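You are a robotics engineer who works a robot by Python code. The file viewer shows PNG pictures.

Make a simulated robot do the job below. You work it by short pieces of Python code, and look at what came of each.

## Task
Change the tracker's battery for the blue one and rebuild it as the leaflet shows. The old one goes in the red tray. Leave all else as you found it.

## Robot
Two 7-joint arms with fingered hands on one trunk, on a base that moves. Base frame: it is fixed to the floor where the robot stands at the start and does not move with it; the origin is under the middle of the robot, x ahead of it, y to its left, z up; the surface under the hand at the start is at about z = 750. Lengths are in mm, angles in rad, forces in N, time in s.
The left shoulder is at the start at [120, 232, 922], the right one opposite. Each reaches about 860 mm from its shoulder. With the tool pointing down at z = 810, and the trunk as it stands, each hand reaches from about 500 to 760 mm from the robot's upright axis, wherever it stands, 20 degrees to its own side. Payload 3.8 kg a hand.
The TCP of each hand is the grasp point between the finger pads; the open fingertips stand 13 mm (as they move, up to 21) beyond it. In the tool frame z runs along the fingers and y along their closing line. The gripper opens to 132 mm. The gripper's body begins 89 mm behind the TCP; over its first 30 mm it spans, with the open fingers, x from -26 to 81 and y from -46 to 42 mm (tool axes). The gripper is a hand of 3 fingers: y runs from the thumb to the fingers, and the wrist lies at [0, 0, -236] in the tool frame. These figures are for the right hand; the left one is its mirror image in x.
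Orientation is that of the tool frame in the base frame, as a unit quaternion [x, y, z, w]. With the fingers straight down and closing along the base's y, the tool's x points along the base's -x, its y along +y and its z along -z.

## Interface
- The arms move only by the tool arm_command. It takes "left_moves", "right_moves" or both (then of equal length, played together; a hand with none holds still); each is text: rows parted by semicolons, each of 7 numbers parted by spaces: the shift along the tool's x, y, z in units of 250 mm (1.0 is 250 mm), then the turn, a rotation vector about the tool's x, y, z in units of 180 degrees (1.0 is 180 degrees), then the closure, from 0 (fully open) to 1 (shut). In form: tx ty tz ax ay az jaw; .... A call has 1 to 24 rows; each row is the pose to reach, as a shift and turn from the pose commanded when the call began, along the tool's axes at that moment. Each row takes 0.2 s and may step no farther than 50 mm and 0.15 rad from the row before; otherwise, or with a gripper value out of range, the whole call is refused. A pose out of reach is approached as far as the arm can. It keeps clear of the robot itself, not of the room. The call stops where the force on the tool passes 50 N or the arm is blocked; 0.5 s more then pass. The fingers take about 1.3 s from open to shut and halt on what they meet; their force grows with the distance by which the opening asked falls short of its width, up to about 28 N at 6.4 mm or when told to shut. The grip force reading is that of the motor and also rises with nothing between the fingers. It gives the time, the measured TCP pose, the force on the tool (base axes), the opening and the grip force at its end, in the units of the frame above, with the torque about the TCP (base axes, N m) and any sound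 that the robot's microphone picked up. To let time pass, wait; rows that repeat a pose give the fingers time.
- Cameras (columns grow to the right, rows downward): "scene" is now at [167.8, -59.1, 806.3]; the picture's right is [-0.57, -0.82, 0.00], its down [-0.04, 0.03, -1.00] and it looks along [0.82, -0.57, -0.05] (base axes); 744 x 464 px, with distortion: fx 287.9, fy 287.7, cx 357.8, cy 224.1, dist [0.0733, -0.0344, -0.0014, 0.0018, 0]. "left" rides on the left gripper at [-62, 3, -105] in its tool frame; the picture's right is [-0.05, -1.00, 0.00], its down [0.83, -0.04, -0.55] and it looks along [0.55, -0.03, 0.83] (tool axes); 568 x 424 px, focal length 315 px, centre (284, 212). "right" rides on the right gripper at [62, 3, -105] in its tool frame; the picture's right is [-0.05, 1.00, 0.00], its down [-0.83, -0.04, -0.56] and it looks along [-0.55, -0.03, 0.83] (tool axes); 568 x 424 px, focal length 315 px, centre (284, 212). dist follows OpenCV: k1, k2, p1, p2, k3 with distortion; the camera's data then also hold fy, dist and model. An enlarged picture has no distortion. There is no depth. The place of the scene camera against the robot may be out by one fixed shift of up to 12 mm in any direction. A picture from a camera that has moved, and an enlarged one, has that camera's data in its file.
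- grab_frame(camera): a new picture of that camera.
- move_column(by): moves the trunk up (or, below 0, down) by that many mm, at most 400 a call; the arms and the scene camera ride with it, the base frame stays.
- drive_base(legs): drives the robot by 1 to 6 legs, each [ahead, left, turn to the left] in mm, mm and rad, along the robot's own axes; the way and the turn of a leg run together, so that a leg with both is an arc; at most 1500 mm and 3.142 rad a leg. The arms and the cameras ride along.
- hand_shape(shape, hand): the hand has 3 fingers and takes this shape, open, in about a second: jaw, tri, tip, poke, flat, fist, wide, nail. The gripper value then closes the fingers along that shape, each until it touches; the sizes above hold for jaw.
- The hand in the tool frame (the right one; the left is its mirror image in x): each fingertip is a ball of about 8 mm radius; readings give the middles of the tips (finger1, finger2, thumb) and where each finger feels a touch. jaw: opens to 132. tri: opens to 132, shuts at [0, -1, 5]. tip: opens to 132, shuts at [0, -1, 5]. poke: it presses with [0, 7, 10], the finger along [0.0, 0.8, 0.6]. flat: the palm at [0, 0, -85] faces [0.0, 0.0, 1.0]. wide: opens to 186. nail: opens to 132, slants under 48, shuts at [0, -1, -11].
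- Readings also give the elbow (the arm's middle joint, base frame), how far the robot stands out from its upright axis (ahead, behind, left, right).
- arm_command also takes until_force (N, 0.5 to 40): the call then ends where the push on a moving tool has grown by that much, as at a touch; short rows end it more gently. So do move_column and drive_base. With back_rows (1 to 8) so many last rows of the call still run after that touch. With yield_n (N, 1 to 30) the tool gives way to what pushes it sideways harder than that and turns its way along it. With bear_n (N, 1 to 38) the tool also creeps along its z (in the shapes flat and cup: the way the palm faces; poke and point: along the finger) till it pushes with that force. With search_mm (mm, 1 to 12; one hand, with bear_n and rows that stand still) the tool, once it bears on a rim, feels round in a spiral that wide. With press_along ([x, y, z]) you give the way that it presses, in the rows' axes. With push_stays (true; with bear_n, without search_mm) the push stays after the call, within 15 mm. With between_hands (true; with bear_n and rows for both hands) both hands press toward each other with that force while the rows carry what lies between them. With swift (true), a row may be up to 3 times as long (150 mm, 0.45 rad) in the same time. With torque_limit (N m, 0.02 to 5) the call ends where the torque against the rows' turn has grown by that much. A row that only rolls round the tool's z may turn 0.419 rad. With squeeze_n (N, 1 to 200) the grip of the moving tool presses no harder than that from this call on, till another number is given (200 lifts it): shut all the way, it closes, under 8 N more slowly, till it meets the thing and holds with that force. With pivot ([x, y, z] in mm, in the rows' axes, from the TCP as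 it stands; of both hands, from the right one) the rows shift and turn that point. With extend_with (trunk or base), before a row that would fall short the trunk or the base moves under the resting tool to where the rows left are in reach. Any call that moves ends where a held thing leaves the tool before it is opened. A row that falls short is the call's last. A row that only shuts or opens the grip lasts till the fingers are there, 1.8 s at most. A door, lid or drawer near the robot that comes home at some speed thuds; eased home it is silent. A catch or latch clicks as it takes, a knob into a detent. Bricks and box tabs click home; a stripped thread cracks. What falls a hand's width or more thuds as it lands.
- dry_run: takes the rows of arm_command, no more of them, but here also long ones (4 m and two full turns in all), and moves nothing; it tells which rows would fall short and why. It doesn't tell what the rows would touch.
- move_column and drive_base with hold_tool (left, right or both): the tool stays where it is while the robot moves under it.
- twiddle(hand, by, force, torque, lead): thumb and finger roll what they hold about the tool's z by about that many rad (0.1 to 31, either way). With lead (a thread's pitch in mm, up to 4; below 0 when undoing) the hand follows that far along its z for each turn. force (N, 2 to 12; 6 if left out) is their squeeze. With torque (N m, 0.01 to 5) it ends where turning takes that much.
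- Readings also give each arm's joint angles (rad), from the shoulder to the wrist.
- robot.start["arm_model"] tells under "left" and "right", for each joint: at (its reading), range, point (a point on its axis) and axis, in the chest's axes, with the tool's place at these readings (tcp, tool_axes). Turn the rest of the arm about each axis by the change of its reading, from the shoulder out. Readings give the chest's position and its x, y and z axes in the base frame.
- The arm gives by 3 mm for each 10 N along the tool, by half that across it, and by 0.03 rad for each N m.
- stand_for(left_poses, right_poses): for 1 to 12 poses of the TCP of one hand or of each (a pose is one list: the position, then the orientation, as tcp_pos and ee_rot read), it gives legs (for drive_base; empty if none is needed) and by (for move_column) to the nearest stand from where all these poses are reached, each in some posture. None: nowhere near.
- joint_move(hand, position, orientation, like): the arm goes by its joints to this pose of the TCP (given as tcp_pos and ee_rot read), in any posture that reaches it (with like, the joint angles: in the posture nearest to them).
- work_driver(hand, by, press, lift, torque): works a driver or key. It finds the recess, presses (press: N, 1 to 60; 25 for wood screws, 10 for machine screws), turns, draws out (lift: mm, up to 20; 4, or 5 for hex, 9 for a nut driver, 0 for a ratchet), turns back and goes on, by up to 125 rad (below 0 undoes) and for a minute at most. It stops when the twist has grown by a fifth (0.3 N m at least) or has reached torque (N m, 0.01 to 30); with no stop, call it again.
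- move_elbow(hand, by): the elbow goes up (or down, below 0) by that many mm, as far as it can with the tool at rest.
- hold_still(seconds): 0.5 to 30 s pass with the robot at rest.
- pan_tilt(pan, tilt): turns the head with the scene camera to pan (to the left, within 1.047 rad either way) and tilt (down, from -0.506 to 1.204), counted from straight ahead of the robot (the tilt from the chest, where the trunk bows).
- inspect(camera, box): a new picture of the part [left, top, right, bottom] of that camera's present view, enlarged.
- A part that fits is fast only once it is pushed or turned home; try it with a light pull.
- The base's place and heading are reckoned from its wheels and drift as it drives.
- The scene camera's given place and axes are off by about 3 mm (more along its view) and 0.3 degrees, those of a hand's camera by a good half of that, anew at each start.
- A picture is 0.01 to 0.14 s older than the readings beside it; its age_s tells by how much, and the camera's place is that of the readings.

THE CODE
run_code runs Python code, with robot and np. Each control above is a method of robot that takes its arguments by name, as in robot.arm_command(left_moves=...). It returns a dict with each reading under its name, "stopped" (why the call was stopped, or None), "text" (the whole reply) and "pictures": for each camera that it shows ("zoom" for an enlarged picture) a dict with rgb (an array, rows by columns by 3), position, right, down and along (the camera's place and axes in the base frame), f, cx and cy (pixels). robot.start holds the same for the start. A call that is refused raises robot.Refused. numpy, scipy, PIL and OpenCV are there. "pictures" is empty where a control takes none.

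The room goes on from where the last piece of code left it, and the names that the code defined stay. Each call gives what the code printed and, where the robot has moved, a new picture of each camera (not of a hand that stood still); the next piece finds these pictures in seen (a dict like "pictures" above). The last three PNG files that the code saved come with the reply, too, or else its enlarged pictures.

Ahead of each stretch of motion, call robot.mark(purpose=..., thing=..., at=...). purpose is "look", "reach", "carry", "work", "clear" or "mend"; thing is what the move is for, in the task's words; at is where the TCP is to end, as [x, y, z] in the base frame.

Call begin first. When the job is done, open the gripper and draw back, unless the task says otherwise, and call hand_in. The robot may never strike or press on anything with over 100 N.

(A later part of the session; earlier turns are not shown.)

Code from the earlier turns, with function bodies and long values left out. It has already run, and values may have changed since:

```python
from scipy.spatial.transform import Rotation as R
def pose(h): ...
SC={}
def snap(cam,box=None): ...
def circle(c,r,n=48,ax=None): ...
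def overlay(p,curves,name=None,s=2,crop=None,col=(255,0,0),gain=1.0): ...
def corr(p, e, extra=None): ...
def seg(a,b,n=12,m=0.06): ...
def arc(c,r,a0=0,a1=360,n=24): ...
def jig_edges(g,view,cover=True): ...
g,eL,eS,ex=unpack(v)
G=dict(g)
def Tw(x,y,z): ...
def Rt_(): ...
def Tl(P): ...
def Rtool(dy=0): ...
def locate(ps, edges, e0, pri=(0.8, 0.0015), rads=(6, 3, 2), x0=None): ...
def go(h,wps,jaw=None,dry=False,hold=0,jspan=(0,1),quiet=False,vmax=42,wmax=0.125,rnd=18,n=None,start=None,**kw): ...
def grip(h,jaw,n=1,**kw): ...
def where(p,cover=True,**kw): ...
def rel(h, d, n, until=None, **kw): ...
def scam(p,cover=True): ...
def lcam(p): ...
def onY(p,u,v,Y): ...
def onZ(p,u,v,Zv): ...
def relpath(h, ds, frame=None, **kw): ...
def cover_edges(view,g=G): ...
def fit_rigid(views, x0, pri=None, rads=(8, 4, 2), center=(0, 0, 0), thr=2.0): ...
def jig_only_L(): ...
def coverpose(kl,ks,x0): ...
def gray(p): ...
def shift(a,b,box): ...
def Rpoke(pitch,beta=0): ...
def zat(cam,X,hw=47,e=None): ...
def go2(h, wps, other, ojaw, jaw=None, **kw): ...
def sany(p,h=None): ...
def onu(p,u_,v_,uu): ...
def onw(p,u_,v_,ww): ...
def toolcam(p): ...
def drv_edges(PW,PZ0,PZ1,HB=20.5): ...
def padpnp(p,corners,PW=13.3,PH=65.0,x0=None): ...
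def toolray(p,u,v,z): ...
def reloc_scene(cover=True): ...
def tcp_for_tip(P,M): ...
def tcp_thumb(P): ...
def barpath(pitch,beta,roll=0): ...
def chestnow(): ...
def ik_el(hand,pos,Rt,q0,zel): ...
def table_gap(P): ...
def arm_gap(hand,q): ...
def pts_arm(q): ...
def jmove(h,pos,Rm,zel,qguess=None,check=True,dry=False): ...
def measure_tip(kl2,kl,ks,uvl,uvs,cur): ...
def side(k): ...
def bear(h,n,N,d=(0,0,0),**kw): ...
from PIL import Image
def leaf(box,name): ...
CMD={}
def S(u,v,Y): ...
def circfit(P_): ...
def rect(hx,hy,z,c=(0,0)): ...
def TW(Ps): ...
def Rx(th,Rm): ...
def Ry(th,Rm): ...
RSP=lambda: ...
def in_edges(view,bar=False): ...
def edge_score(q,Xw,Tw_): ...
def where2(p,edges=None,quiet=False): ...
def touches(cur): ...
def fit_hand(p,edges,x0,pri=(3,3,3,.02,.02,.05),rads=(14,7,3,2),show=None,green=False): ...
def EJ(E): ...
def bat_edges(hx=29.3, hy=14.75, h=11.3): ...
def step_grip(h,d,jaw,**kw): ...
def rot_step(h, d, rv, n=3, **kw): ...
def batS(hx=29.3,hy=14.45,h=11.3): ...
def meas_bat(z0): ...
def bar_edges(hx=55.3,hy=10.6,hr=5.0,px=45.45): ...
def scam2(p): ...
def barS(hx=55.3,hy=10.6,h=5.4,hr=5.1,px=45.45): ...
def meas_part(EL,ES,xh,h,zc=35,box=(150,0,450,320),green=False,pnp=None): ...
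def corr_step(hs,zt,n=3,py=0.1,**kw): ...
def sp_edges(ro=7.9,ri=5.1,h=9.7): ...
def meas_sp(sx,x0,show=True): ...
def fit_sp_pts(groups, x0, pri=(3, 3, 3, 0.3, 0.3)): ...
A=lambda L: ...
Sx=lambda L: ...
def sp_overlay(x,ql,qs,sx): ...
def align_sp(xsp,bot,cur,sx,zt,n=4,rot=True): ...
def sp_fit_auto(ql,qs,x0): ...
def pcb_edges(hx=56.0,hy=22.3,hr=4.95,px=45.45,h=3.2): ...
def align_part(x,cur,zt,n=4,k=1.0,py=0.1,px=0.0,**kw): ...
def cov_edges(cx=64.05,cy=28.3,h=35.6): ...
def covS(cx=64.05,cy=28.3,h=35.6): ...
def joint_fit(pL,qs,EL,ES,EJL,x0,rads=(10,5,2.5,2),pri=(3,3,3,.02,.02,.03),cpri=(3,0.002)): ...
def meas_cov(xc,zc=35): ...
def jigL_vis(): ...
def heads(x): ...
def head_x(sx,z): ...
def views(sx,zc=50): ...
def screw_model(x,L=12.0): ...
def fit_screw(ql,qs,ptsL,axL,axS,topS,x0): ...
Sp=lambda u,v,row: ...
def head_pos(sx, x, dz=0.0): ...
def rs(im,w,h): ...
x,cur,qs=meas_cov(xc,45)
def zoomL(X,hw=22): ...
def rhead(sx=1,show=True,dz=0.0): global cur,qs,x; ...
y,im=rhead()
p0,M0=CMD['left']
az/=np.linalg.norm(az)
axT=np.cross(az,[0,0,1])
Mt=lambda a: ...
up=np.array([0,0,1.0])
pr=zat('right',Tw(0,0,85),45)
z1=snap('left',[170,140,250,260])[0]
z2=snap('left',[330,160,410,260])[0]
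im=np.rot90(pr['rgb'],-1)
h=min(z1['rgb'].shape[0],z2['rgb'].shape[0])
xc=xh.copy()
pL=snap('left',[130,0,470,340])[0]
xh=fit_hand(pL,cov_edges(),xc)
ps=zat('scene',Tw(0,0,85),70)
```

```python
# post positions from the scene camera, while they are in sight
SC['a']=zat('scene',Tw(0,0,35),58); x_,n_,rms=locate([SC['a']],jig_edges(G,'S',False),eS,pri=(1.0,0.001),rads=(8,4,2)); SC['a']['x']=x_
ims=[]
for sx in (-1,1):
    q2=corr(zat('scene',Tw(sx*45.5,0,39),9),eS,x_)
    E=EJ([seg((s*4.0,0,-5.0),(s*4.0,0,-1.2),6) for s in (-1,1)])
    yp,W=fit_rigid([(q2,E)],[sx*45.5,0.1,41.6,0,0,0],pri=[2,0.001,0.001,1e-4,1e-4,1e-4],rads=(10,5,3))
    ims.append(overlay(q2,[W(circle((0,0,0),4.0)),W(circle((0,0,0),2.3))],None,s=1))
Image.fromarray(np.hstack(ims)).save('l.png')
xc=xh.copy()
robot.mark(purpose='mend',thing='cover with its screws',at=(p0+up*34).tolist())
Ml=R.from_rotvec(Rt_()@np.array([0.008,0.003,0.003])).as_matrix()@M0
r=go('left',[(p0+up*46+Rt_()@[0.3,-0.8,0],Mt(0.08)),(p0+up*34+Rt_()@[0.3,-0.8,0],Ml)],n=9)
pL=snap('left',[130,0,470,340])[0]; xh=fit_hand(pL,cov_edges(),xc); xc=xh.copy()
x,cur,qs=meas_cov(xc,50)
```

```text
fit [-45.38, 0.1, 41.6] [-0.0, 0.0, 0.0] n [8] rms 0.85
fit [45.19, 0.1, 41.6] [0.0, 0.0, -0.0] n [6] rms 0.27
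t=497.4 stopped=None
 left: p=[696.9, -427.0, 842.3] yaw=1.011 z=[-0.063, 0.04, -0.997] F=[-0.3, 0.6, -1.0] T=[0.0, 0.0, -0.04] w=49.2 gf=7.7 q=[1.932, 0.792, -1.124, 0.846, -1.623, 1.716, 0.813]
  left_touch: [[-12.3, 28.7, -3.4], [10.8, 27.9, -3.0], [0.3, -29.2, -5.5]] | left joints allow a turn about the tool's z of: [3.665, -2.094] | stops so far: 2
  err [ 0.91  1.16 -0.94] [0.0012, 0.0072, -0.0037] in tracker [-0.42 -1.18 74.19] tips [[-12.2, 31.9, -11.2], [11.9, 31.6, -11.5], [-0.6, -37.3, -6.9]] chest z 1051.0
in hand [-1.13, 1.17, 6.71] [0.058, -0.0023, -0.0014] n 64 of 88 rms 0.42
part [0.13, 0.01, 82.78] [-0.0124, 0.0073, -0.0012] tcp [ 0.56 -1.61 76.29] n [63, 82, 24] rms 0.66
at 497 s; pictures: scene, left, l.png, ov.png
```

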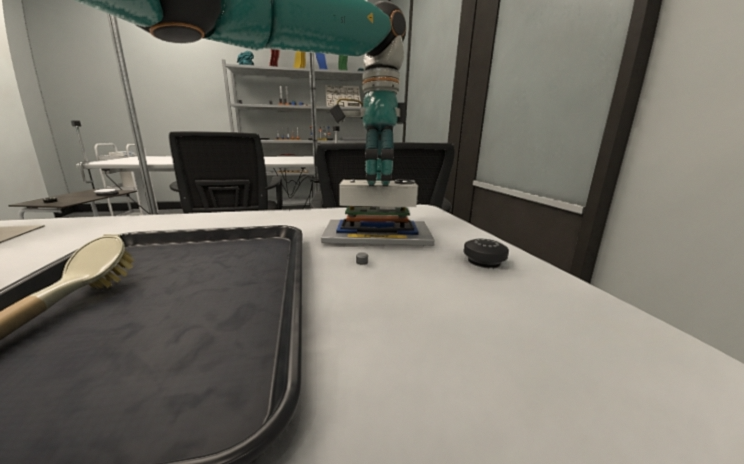

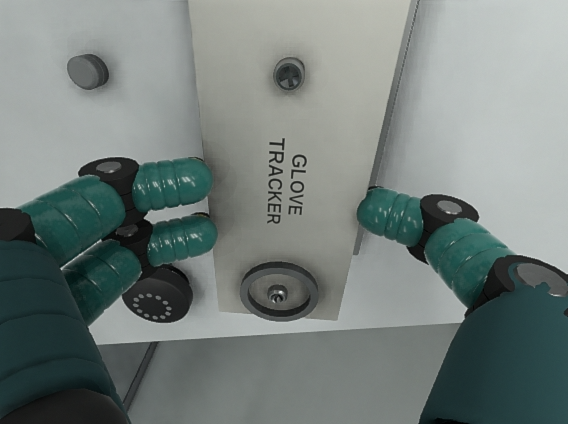

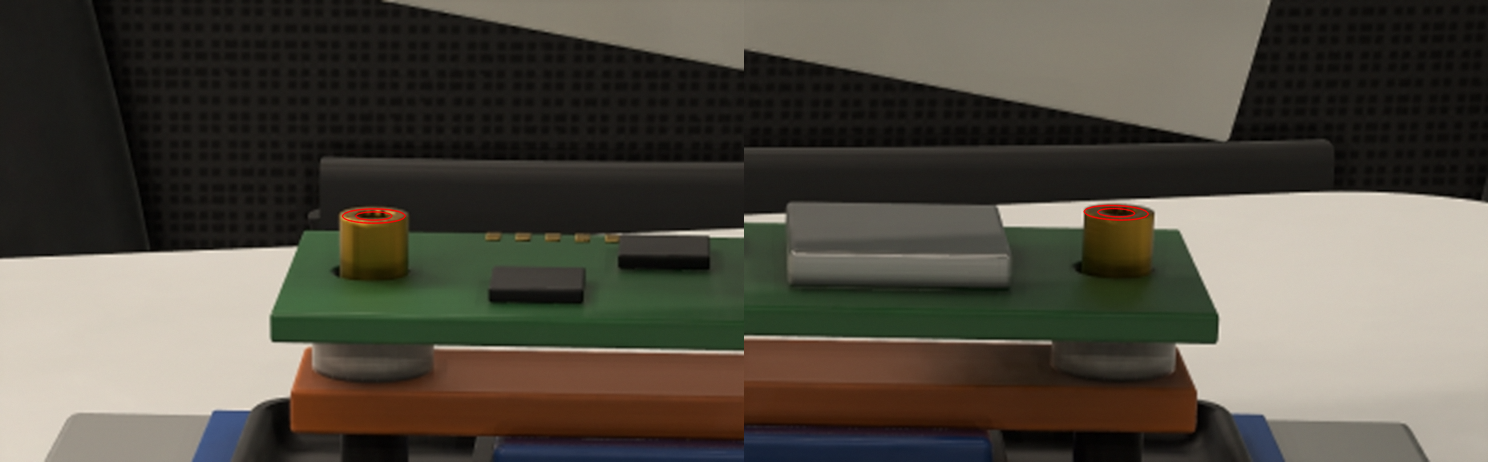

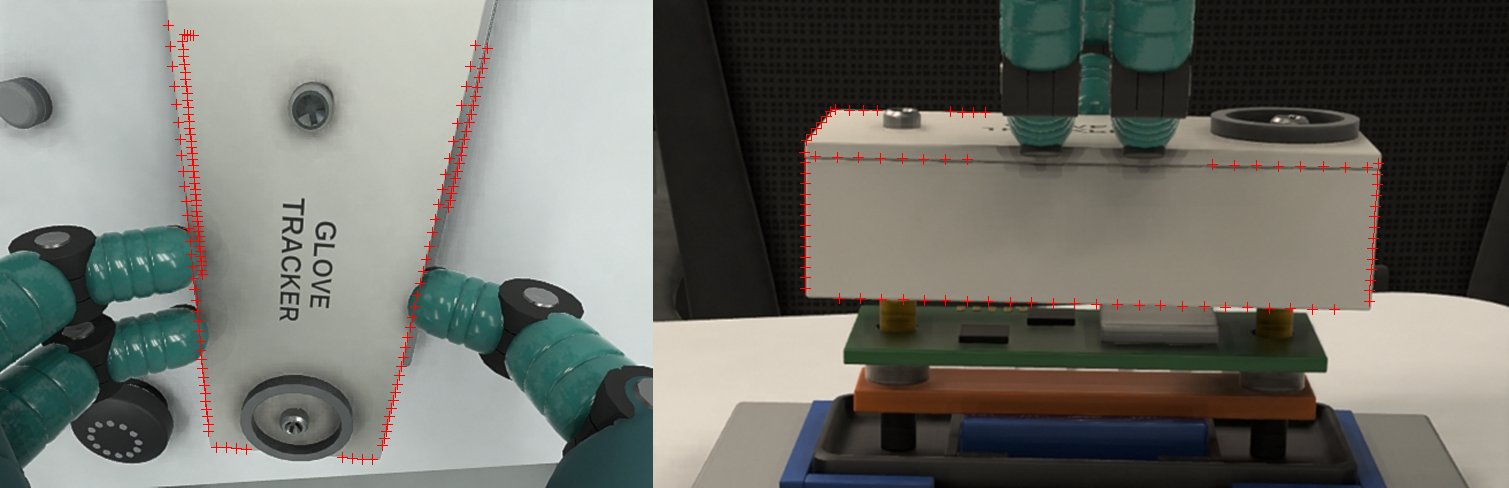

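```python
def both(show=True,meas=True,dz=(0,0)):
    global x,cur,qs
    if meas: x,cur,qs=meas_cov(xc,45)
    Rm=R.from_rotvec(x[3:]).as_matrix(); out=[]; ims=[]
    for sx,d_ in zip((-1,1),dz):
        hc=x[:3]+Rm@np.array([sx*45.3,0,0])
        ql=zoomL(Tw(hc[0],hc[1],hc[2]+2+d_),36)
        EL=EJ([arc((0,0,0.05),4.5,110,250,n=16)]) if sx>0 else EJ([arc((0,0,4.0),3.6,n=24)])
        y,W=fit_rigid([(ql,EL)],[hc[0]+0.4,hc[1]-0.4,hc[2]+d_,0,0,0],pri=[2,2,0.01,1e-4,1e-4,1e-4],rads=(14,7,3))
        q2=corr(zat('scene',Tw(hc[0],0,hc[2]+3),9),eS,SC['a']['x'])
        ES=EJ([seg((s*4.5,0,1.6),(s*4.5,0,2.7),4) for s in (-1,1)]) if sx>0 else EJ([seg((s*4.5,0,0.5),(s*4.5,0,2.4),5) for s in (-1,1)])
        ys,_=fit_rigid([(q2,ES)],[y[0],y[1],y[2],0,0,0],pri=[2,0.001,0.001,1e-4,1e-4,1e-4],rads=(8,4,3))
        a=overlay(ql,[W(circle((0,0,0),4.5)),W(circle((0,0,4.0),3.6))],None,s=1); b=overlay(q2,[W(circle((0,0,4.0),3.6))],None,s=1)
        print(sx,'hole',hc.round(2),'head',y[:3].round(2),'sceneX',ys[0].round(2),'tip',(y[:3]+Rm@[0,0,-12]).round(2),'in cover',(Rm.T@(y[:3]-x[:3])).round(2))
        ims.append(np.hstack([a[:420],b[19:439]])); out.append((y[:3],y[:3]+Rm@[0,0,-12],Rm.T@(y[:3]-x[:3])))
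    if show: Image.fromarray(np.vstack(ims)).save('v.png')
    return out
o=both(meas=False)
```

```text
fit [-45.07, -0.28, 83.11] [0.0, -0.0, 0.0] n [12] rms 1.08
fit [-44.14, -0.28, 83.11] [-0.0, -0.0, -0.0] n [10] rms 0.31
-1 hole [-45.17   0.06  83.11] head [-45.07  -0.28  83.11] sceneX -44.14 tip [-45.16  -0.43  71.11] in cover [-45.21  -0.35  -0.  ]
fit [46.66, -0.49, 82.45] [-0.0, 0.0, 0.0] n [16] rms 1.02
fit [46.97, -0.49, 82.45] [0.0, 0.0, 0.0] n [3] rms 0.07
1 hole [45.43 -0.04 82.45] head [46.66 -0.49 82.45] sceneX 46.97 tip [46.57 -0.64 70.45] in cover [46.53 -0.45  0.  ]
at 497 s; pictures: v.png
```

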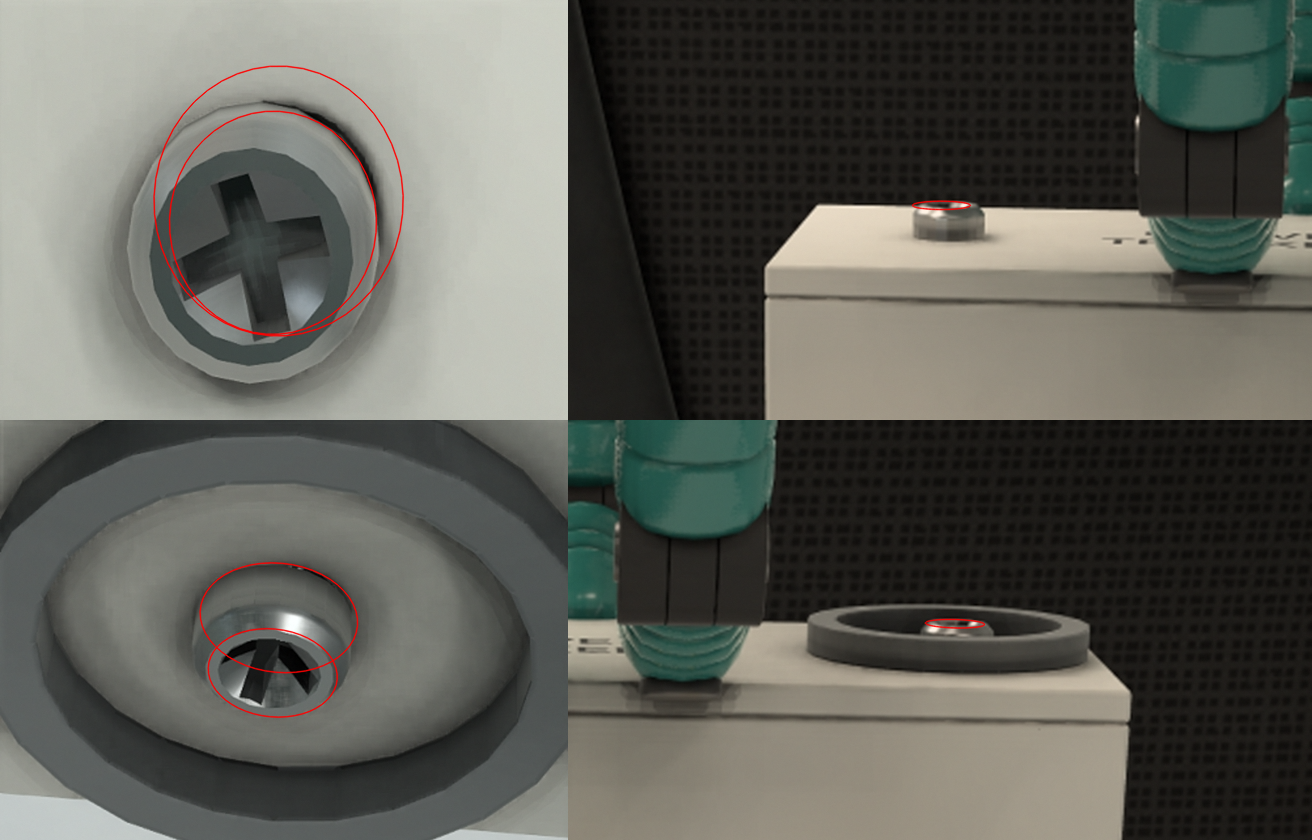

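```python
HO={-1:np.array([-44.2,-1.1,0.]),1:np.array([46.9,-0.8,0.])}
def both(show=True,meas=True,dz=(0,0),keep=True,rads=(8,4,2.5)):
    global x,cur,qs
    if meas: x,cur,qs=meas_cov(xc,45)
    Rm=R.from_rotvec(x[3:]).as_matrix(); out=[]; ims=[]
    for sx,d_ in zip((-1,1),dz):
        hc=x[:3]+Rm@HO[sx]
        ql=zoomL(Tw(hc[0],hc[1],hc[2]+2+d_),36)
        EL=EJ([arc((0,0,0.05),4.45,185,255,n=10),arc((0,0,4.0),3.55,100,260,n=12)]) if sx>0 else EJ([arc((0,0,4.0),3.55,n=24)])
        y,W=fit_rigid([(ql,EL)],[hc[0],hc[1],hc[2]+d_,*x[3:]],pri=[2,2,0.01,1e-4,1e-4,1e-4],rads=rads)
        q2=corr(zat('scene',Tw(hc[0],0,hc[2]+3),9),eS,SC['a']['x'])
        ES=EJ([seg((s*4.5,0,1.6),(s*4.5,0,2.7),4) for s in (-1,1)]) if sx>0 else EJ([seg((s*4.5,0,0.5),(s*4.5,0,2.4),5) for s in (-1,1)])
        ys,_=fit_rigid([(q2,ES)],[y[0],y[1],y[2],0,0,0],pri=[2,0.001,0.001,1e-4,1e-4,1e-4],rads=(6,4,3))
        a=overlay(ql,[W(circle((0,0,0),4.45)),W(circle((0,0,4.0),3.55))],None,s=1); b=overlay(q2,[W(circle((0,0,4.0),3.55))],None,s=1)
        ic=Rm.T@(y[:3]-x[:3])
        print(sx,'head',y[:3].round(2),'sceneX',ys[0].round(2),'tip',(y[:3]+Rm@[0,0,-12]).round(2),'in cover',ic.round(2))
        if keep: HO[sx]=np.r_[ic[:2],0]
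        ims.append(np.hstack([a[:420],b[19:439]])); out.append((y[:3],y[:3]+Rm@[0,0,-12],ic))
    if show: Image.fromarray(np.vstack(ims)).save('v.png')
    return out
o=both(meas=False)
```

```text
fit [-43.95, -1.02, 83.11] [-0.0124, 0.0073, -0.0012] n [24] rms 0.58
fit [-44.09, -1.02, 83.11] [-0.0, 0.0, -0.0] n [10] rms 0.53
-1 head [-43.95  -1.02  83.11] sceneX -44.09 tip [-44.04  -1.16  71.12] in cover [-44.08  -1.08   0.  ]
fit [46.68, -0.72, 82.45] [-0.0124, 0.0073, -0.0012] n [20] rms 0.4
fit [46.99, -0.72, 82.45] [0.0, 0.0, -0.0] n [4] rms 0.57
1 head [46.68 -0.72 82.45] sceneX 46.99 tip [46.6  -0.87 70.45] in cover [46.55 -0.68 -0.  ]
at 497 s; pictures: v.png
```

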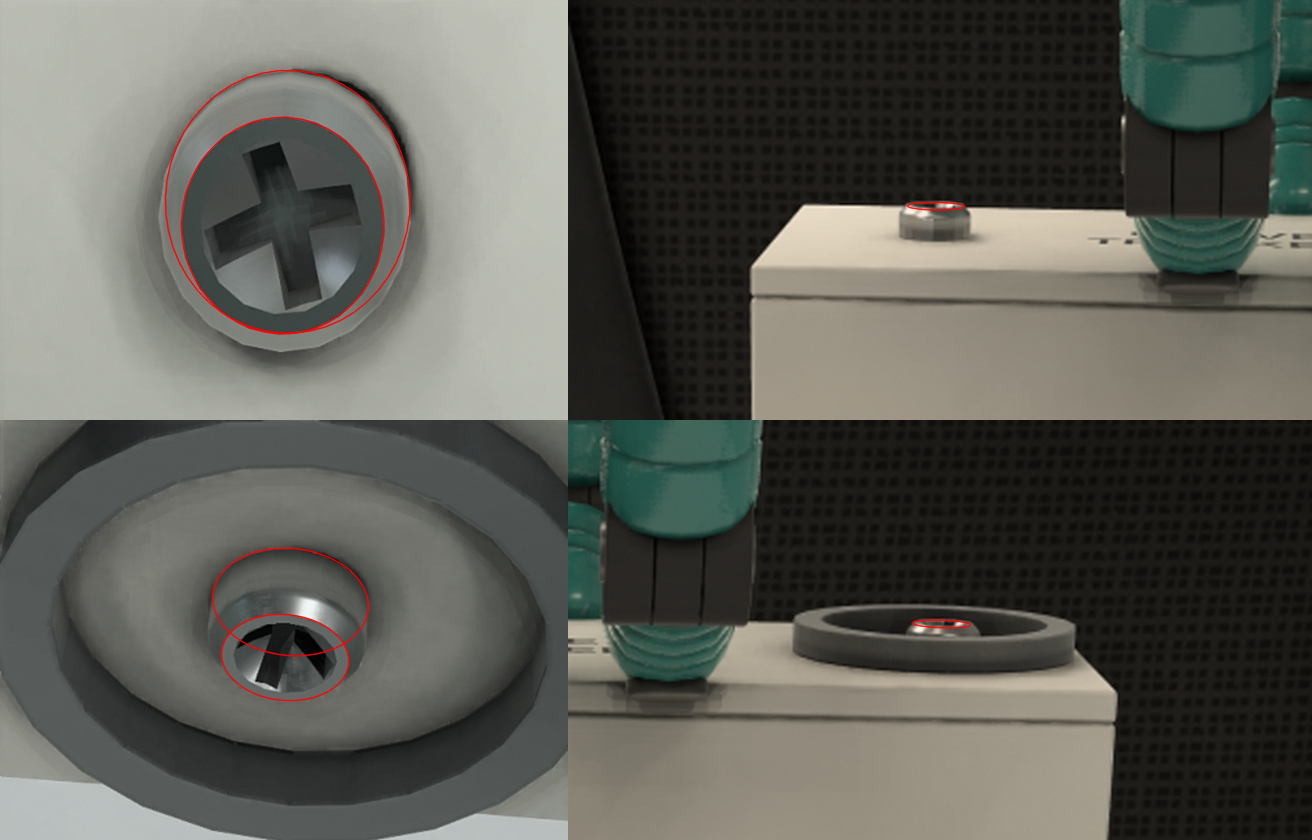

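```python
def aim(zt,tl=(-45.35,0.2),tr=(45.6,0.25),n=4,k=1.0,lat=None,**kw):
    a,b=HO[-1],HO[1]; tl=np.array(tl); tr=np.array(tr)
    yaw=np.arctan2(*(tr-tl)[::-1])-np.arctan2(*(b-a)[1::-1])
    Rg=R.from_rotvec([0,0,yaw]); c=np.r_[(tl+tr)/2,zt]-Rg.apply((a+b)/2)
    rv=(Rg*R.from_rotvec(x[3:]).inv()).as_rotvec()*k
    t=Tl(cur[0]); v=R.from_rotvec(rv).as_matrix()@(t-x[:3]); d=c+v-t
    print('goal',c.round(2),'yaw',round(yaw,4),'d',d.round(2),'rv',rv.round(4), 'cmd-read',(Tl(CMD['left'][0])-Tl(pose('left')[0])).round(2) if CMD.get('left') else None)
    return d,rv
d,rv=aim(56.5)
robot.mark(purpose='mend',thing='cover with its screws',at=(pose('left')[0]+Rt_()@d).tolist())
r=rot_step('left',d,rv,n=6,until_force=2.5)
o=both()
```

```text
goal [-1.11  1.11 56.5 ] yaw -0.0039 d [ -1.2    1.18 -26.3 ] rv [ 0.01 -0.01 -0.  ] cmd-read [ 1.46 -0.16  0.94]
t=499.0 stopped=None
 left: p=[699.1, -426.9, 816.5] yaw=1.011 z=[-0.056, 0.026, -0.998] F=[-0.4, 0.7, -0.7] T=[0.0, -0.02, -0.03] w=49.1 gf=7.9 q=[1.887, 0.794, -1.127, 0.866, -1.635, 1.662, 0.815]
  left_touch: [[-12.1, 28.3, -3.2], [11.2, 27.3, -2.9], [0.0, -29.6, -5.9]] | left joints allow a turn about the tool's z of: [3.665, -2.094] | stops so far: 2
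  in tracker [-1.67  0.63 48.39] F [-0.4 -0.7 -0.7]
part [-1.08, 1.92, 57.35] [-0.0025, 0.0005, -0.0003] tcp [-0.91  0.37 50.91] n [64, 82, 52] rms 0.55
fit [-45.48, 0.92, 57.38] [-0.0025, 0.0005, -0.0003] n [24] rms 0.57
fit [-45.41, 0.92, 57.38] [-0.0, 0.0, -0.0] n [10] rms 0.23
-1 head [-45.48   0.92  57.38] sceneX -45.41 tip [-45.48   0.89  45.38] in cover [-44.39  -1.02  -0.  ]
fit [45.26, 1.17, 57.33] [-0.0025, 0.0005, -0.0003] n [20] rms 0.37
fit [45.59, 1.17, 57.33] [-0.0, 0.0, 0.0] n [8] rms 0.62
1 head [45.26  1.17 57.33] sceneX 45.59 tip [45.26  1.14 45.33] in cover [46.35 -0.74 -0.  ]
at 499 s; pictures: scene, left, ov.png, v.png
```

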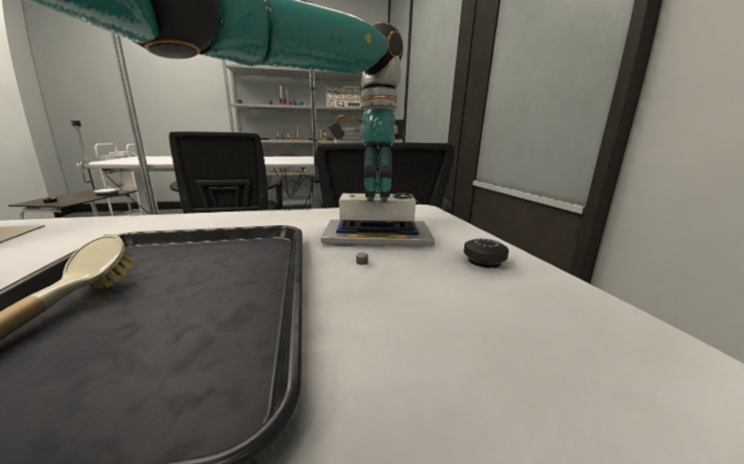

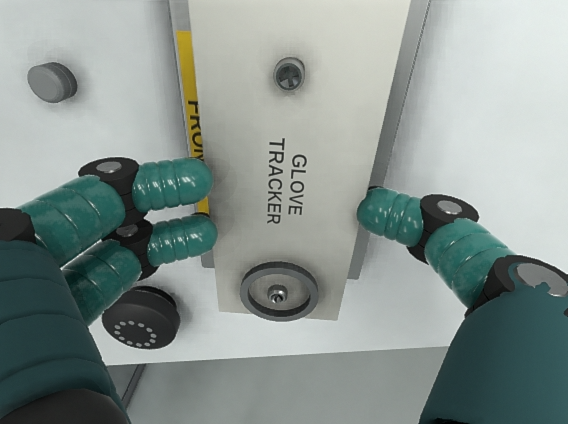

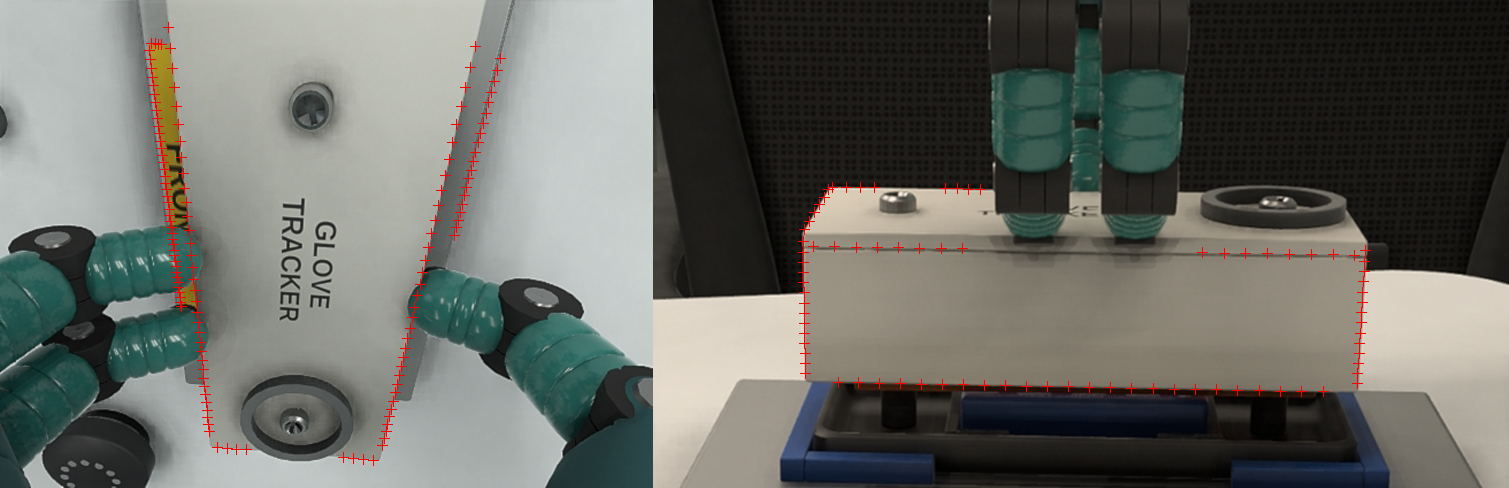

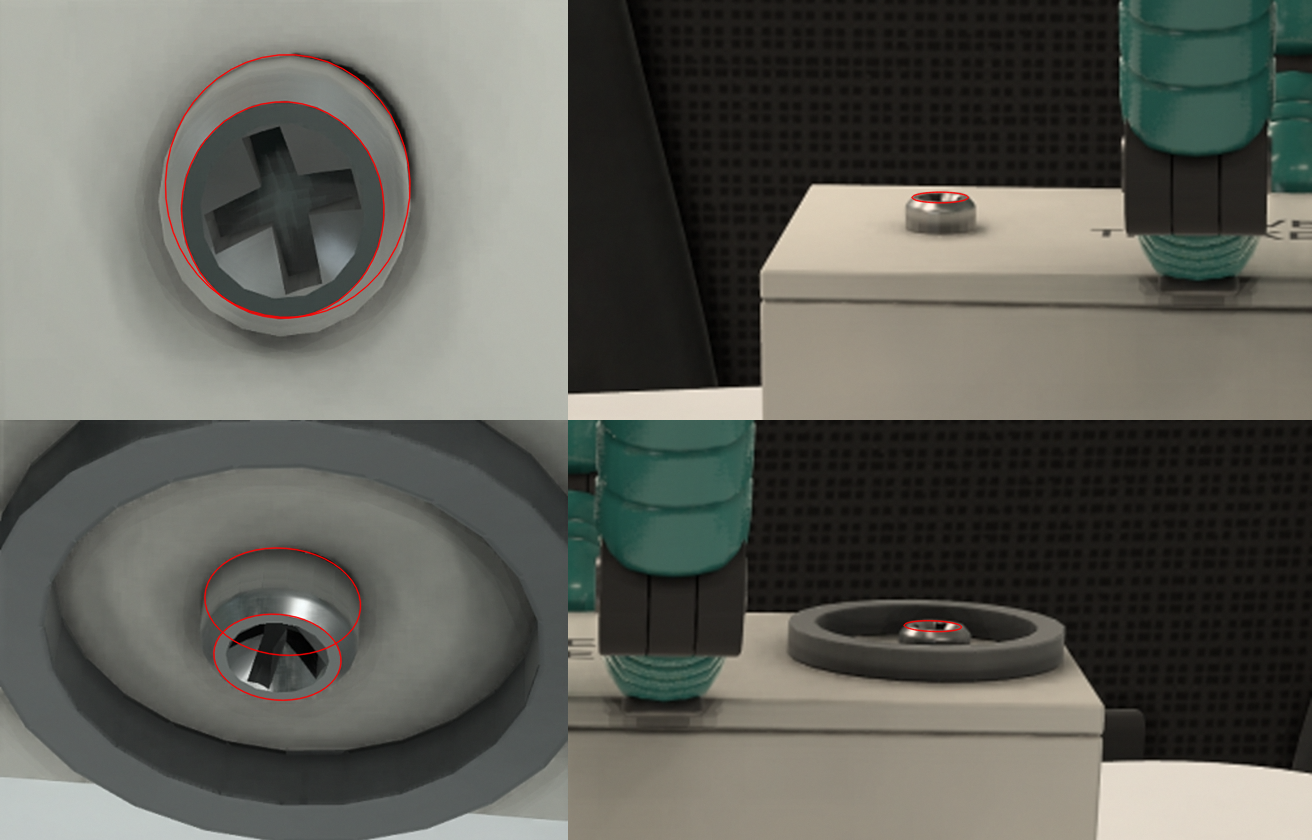

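```python
d,rv=aim(54.8,k=0.6)
robot.mark(purpose='mend',thing='cover with its screws',at=(pose('left')[0]+Rt_()@d).tolist())
r=rot_step('left',d,rv,n=3)
o=both()
```

```text
goal [-0.85  1.11 54.8 ] yaw -0.0025 d [ 0.23 -0.81 -2.55] rv [ 0. -0. -0.] cmd-read [ 1.52 -0.79  0.44]
t=499.8 stopped=None
 left: p=[698.9, -426.0, 815.2] yaw=1.006 z=[-0.05, 0.025, -0.998] F=[-0.1, -0.4, -1.3] T=[0.03, 0.02, 0.01] w=49.1 gf=7.6 q=[1.881, 0.799, -1.129, 0.883, -1.637, 1.655, 0.82]
  left_touch: [[-11.7, 27.7, -3.1], [10.8, 28.3, -2.9], [0.0, -30.2, -7.0]] | left joints allow a turn about the tool's z of: [3.84, -2.094] | stops so far: 2
  in tracker [-2.33 -0.02 47.09] F [ 0.4  0.1 -1.3]
part [-1.12, 0.69, 55.32] [0.0089, -0.0051, -0.0047] tcp [-1.06 -0.57 48.87] n [64, 81, 52] rms 0.53
fit [-45.63, -0.13, 55.08] [0.0089, -0.0051, -0.0047] n [24] rms 0.53
fit [-45.51, -0.13, 55.08] [0.0, -0.0, -0.0] n [10] rms 0.38
-1 head [-45.63  -0.13  55.08] sceneX -45.51 tip [-45.57  -0.03  43.08] in cover [-44.5   -1.04   0.  ]
fit [45.21, -0.28, 55.55] [0.0089, -0.0051, -0.0047] n [21] rms 0.46
fit [45.51, -0.28, 55.55] [0.0, 0.0, 0.0] n [7] rms 0.57
1 head [45.21 -0.28 55.55] sceneX 45.51 tip [45.27 -0.17 43.55] in cover [46.34 -0.75  0.  ]
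at 500 s; pictures: scene, ov.png, v.png
```

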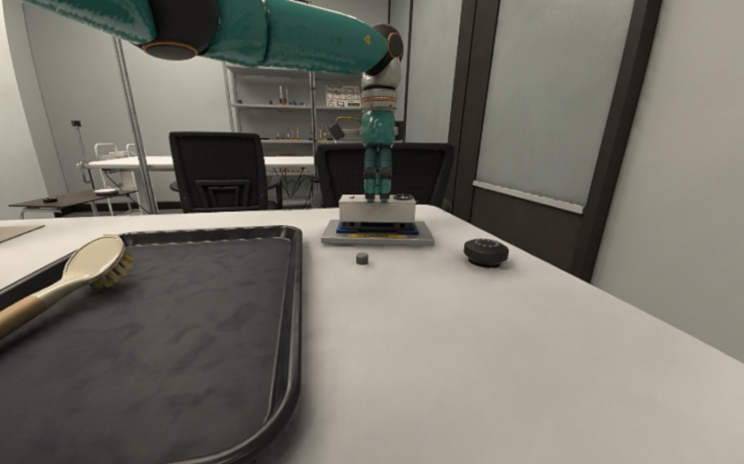

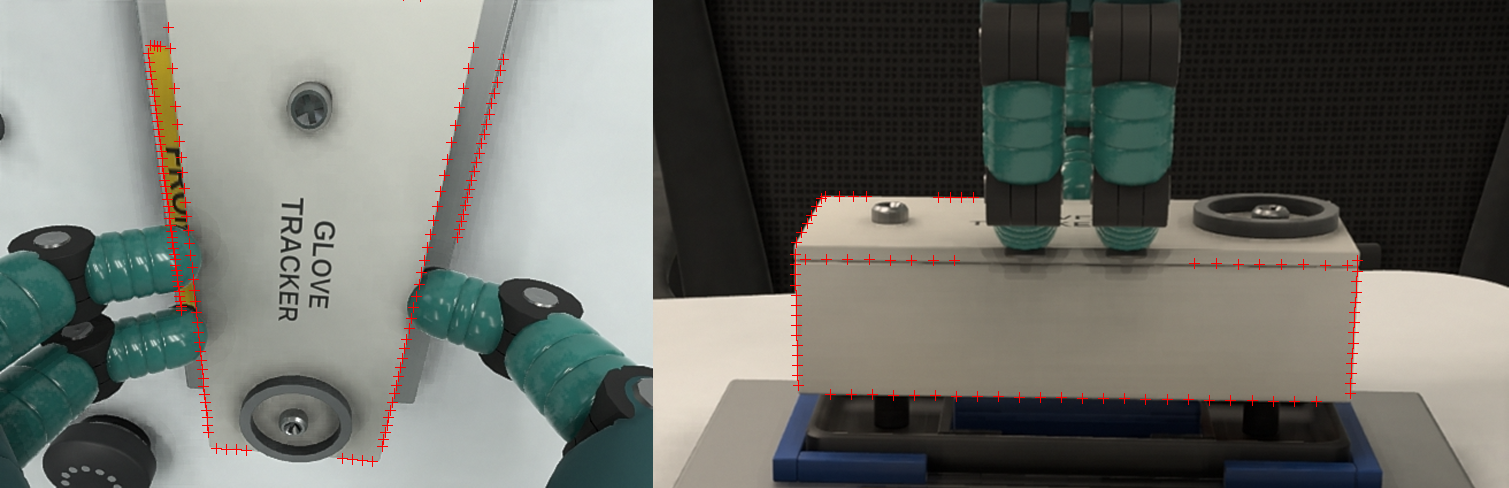

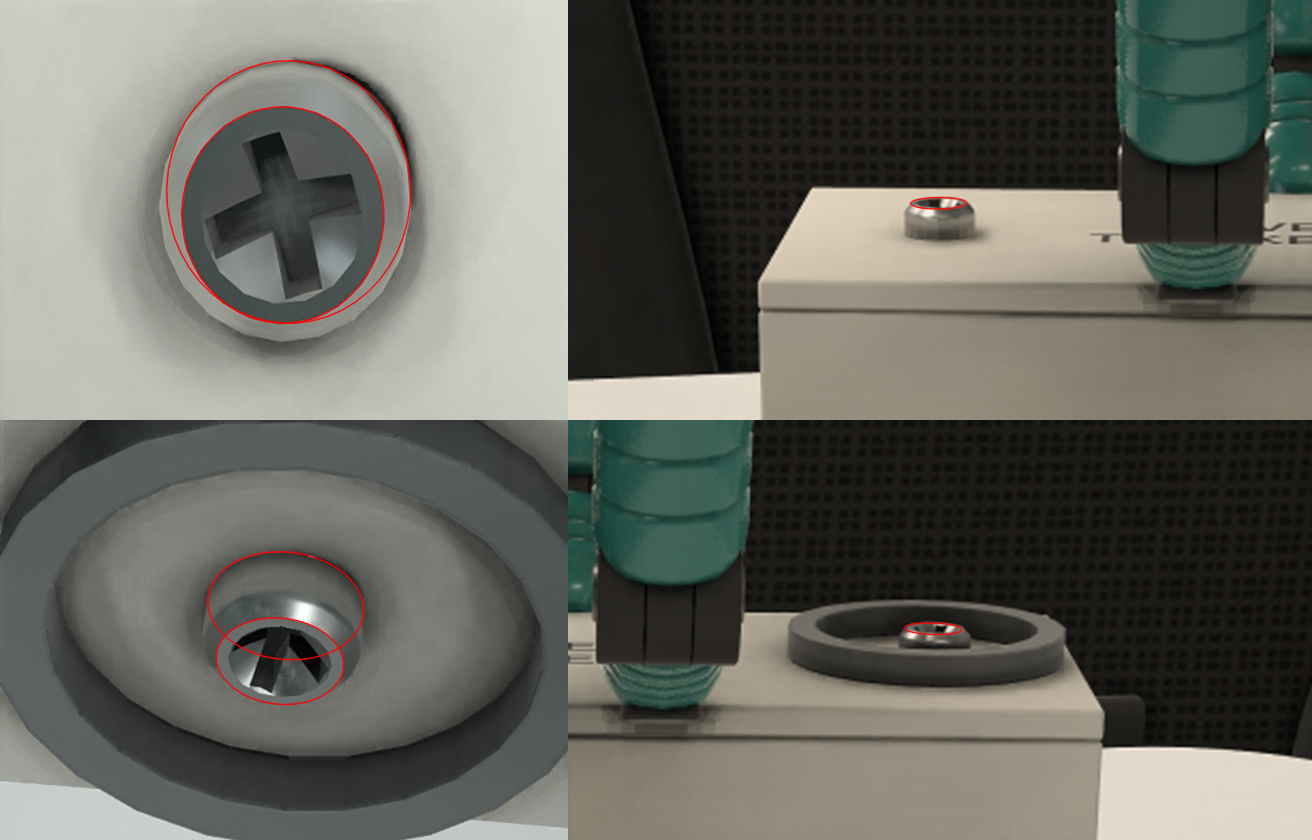

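```python
robot.mark(purpose='mend',thing='cover with its screws',at=(pose('left')[0]+[0,0,-3.5]).tolist())
r=relpath('left',[(0.15,0.25,-1.2),(0.15,0.25,-2.4),(0.15,0.25,-3.5)])
o=both(keep=False)
```

```text
t=500.6 stopped=None
 left: p=[697.4, -427.1, 812.4] yaw=1.006 z=[-0.05, 0.025, -0.998] F=[-0.2, -0.2, -0.4] T=[0.02, 0.03, 0.0] w=49.3 gf=7.9 q=[1.878, 0.799, -1.129, 0.883, -1.639, 1.651, 0.819]
  left_touch: [[-12.2, 27.5, -2.9], [11.4, 27.5, -2.9], [0.0, -30.6, -6.2]] | left joints allow a turn about the tool's z of: [3.84, -2.094] | stops so far: 2
  in tracker [-0.6  -0.7  44.29]
part [-0.86, 0.54, 52.81] [0.0102, -0.0071, -0.0053] tcp [-0.74 -0.63 46.3 ] n [64, 82, 51] rms 0.52
fit [-45.31, -0.26, 52.49] [0.0102, -0.0071, -0.0053] n [24] rms 0.53
fit [-45.3, -0.26, 52.49] [-0.0, 0.0, -0.0] n [10] rms 0.28
-1 head [-45.31  -0.26  52.49] sceneX -45.3 tip [-45.23  -0.13  40.49] in cover [-44.45  -1.04  -0.  ]
fit [45.52, -0.48, 53.14] [0.0102, -0.0071, -0.0053] n [21] rms 0.34
fit [45.7, -0.48, 53.14] [-0.0, 0.0, 0.0] n [7] rms 0.44
1 head [45.52 -0.48 53.14] sceneX 45.7 tip [45.61 -0.36 41.14] in cover [46.39 -0.77 -0.  ]
at 501 s; pictures: scene, ov.png, v.png
```

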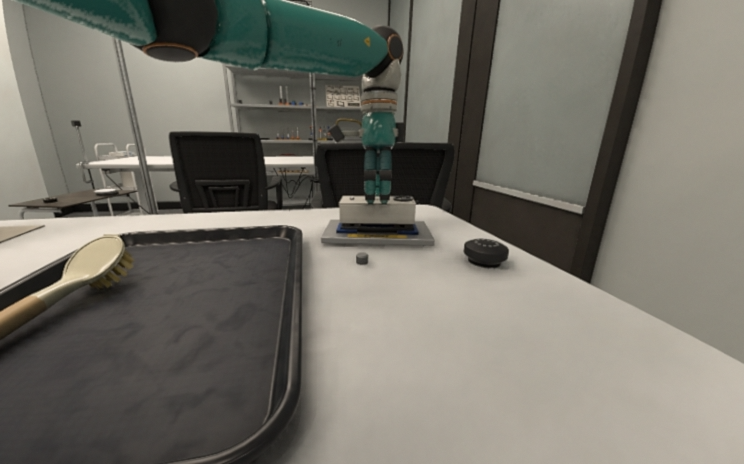

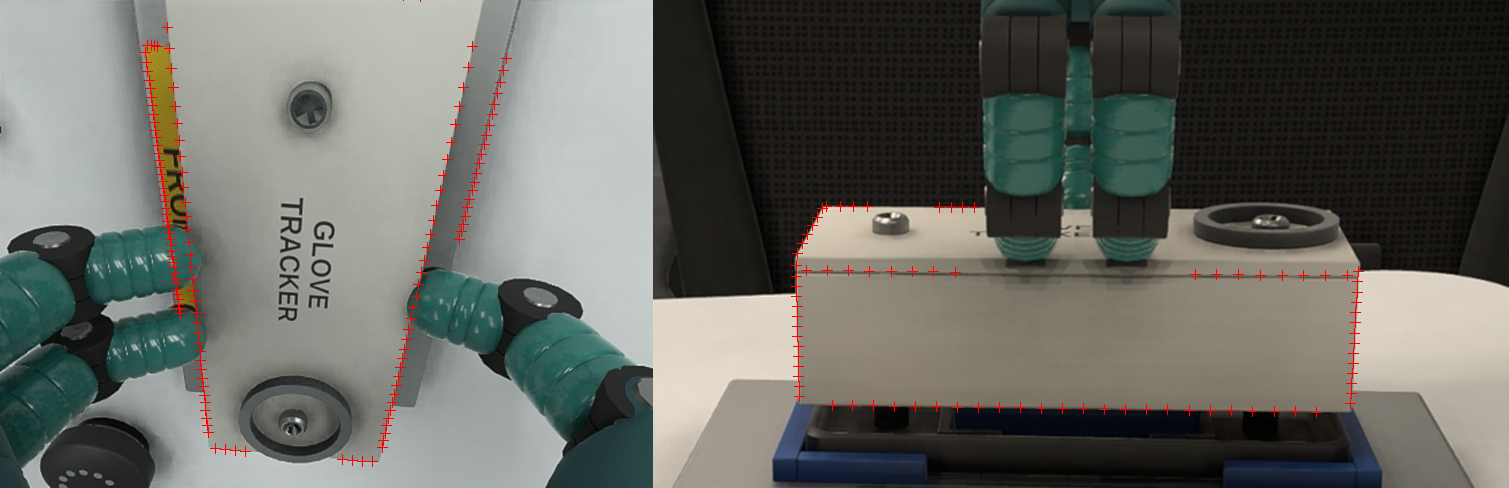

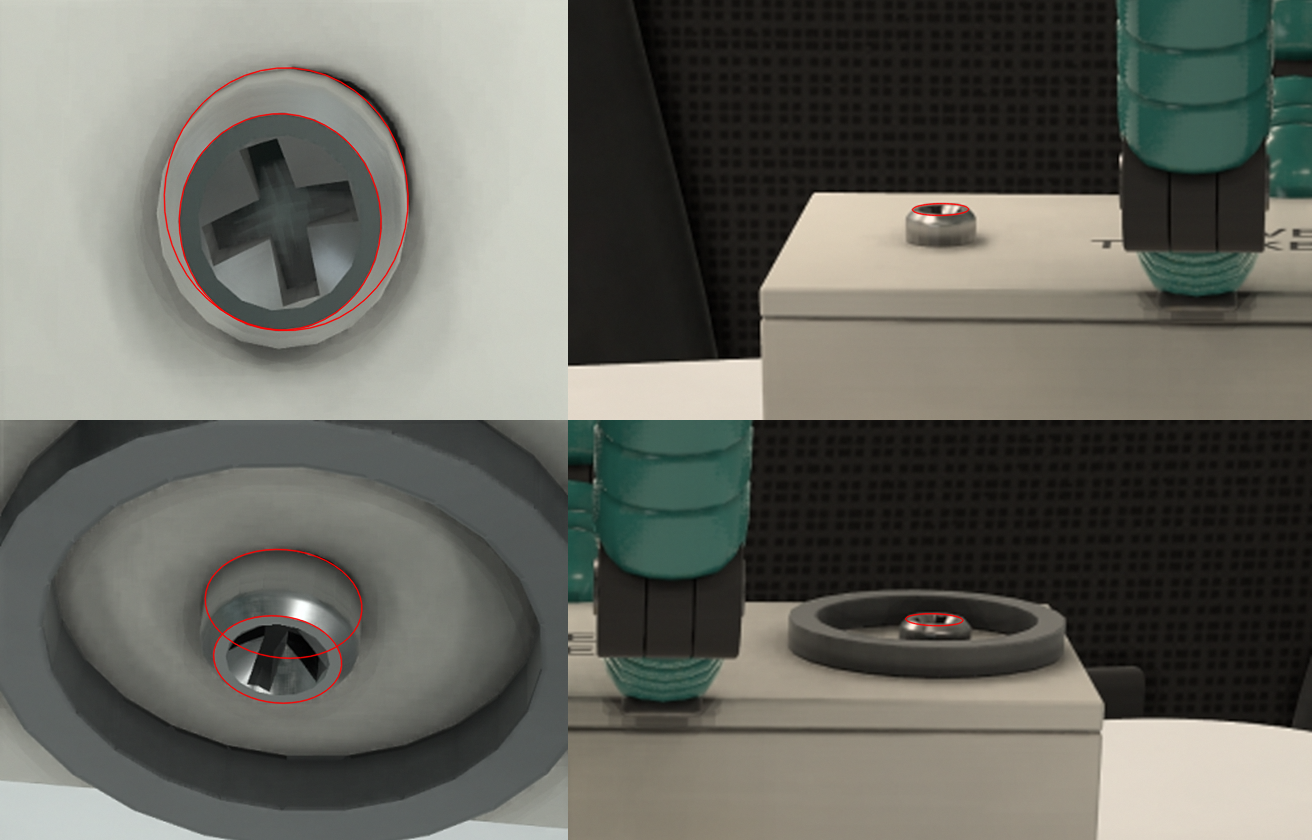

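```python
robot.mark(purpose='mend',thing='cover with its screws',at=(pose('left')[0]+[0,0,-2]).tolist())
r=relpath('left',[(0.0,0.5,-0.3),(0.0,0.5,-1.8)])
o=both(keep=False,rads=(12,6,3))
```

```text
t=501.3 stopped=None
 left: p=[697.8, -428.6, 810.4] yaw=1.006 z=[-0.05, 0.025, -0.998] F=[-0.6, -0.4, -0.1] T=[0.01, 0.02, 0.04] w=49.3 gf=8.6 q=[1.876, 0.796, -1.131, 0.88, -1.639, 1.648, 0.819]
  left_touch: [[-12.4, 27.8, -3.1], [11.3, 28.1, -3.6], [-0.1, -30.1, -6.5]] | left joints allow a turn about the tool's z of: [3.665, -2.094] | stops so far: 2
  in tracker [ 0.46  0.43 42.29]
part [0.03, 0.7, 50.98] [0.0097, -0.0074, -0.0057] tcp [ 0.2  -0.48 44.45] n [64, 81, 51] rms 0.54
fit [-44.62, -0.09, 50.64] [0.0097, -0.0074, -0.0057] n [9] rms 1.14
fit [-44.96, -0.09, 50.64] [-0.0, -0.0, -0.0] n [10] rms 0.52
-1 head [-44.62  -0.09  50.64] sceneX -44.96 tip [-44.53   0.02  38.65] in cover [-44.64  -1.05   0.  ]
fit [46.39, -0.37, 51.32] [0.0097, -0.0074, -0.0057] n [19] rms 1.13
fit [45.97, -0.37, 51.32] [-0.0, 0.0, 0.0] n [7] rms 0.34
1 head [46.39 -0.37 51.32] sceneX 45.97 tip [46.48 -0.25 39.32] in cover [46.37 -0.8   0.  ]
at 501 s; pictures: scene, ov.png, v.png
```

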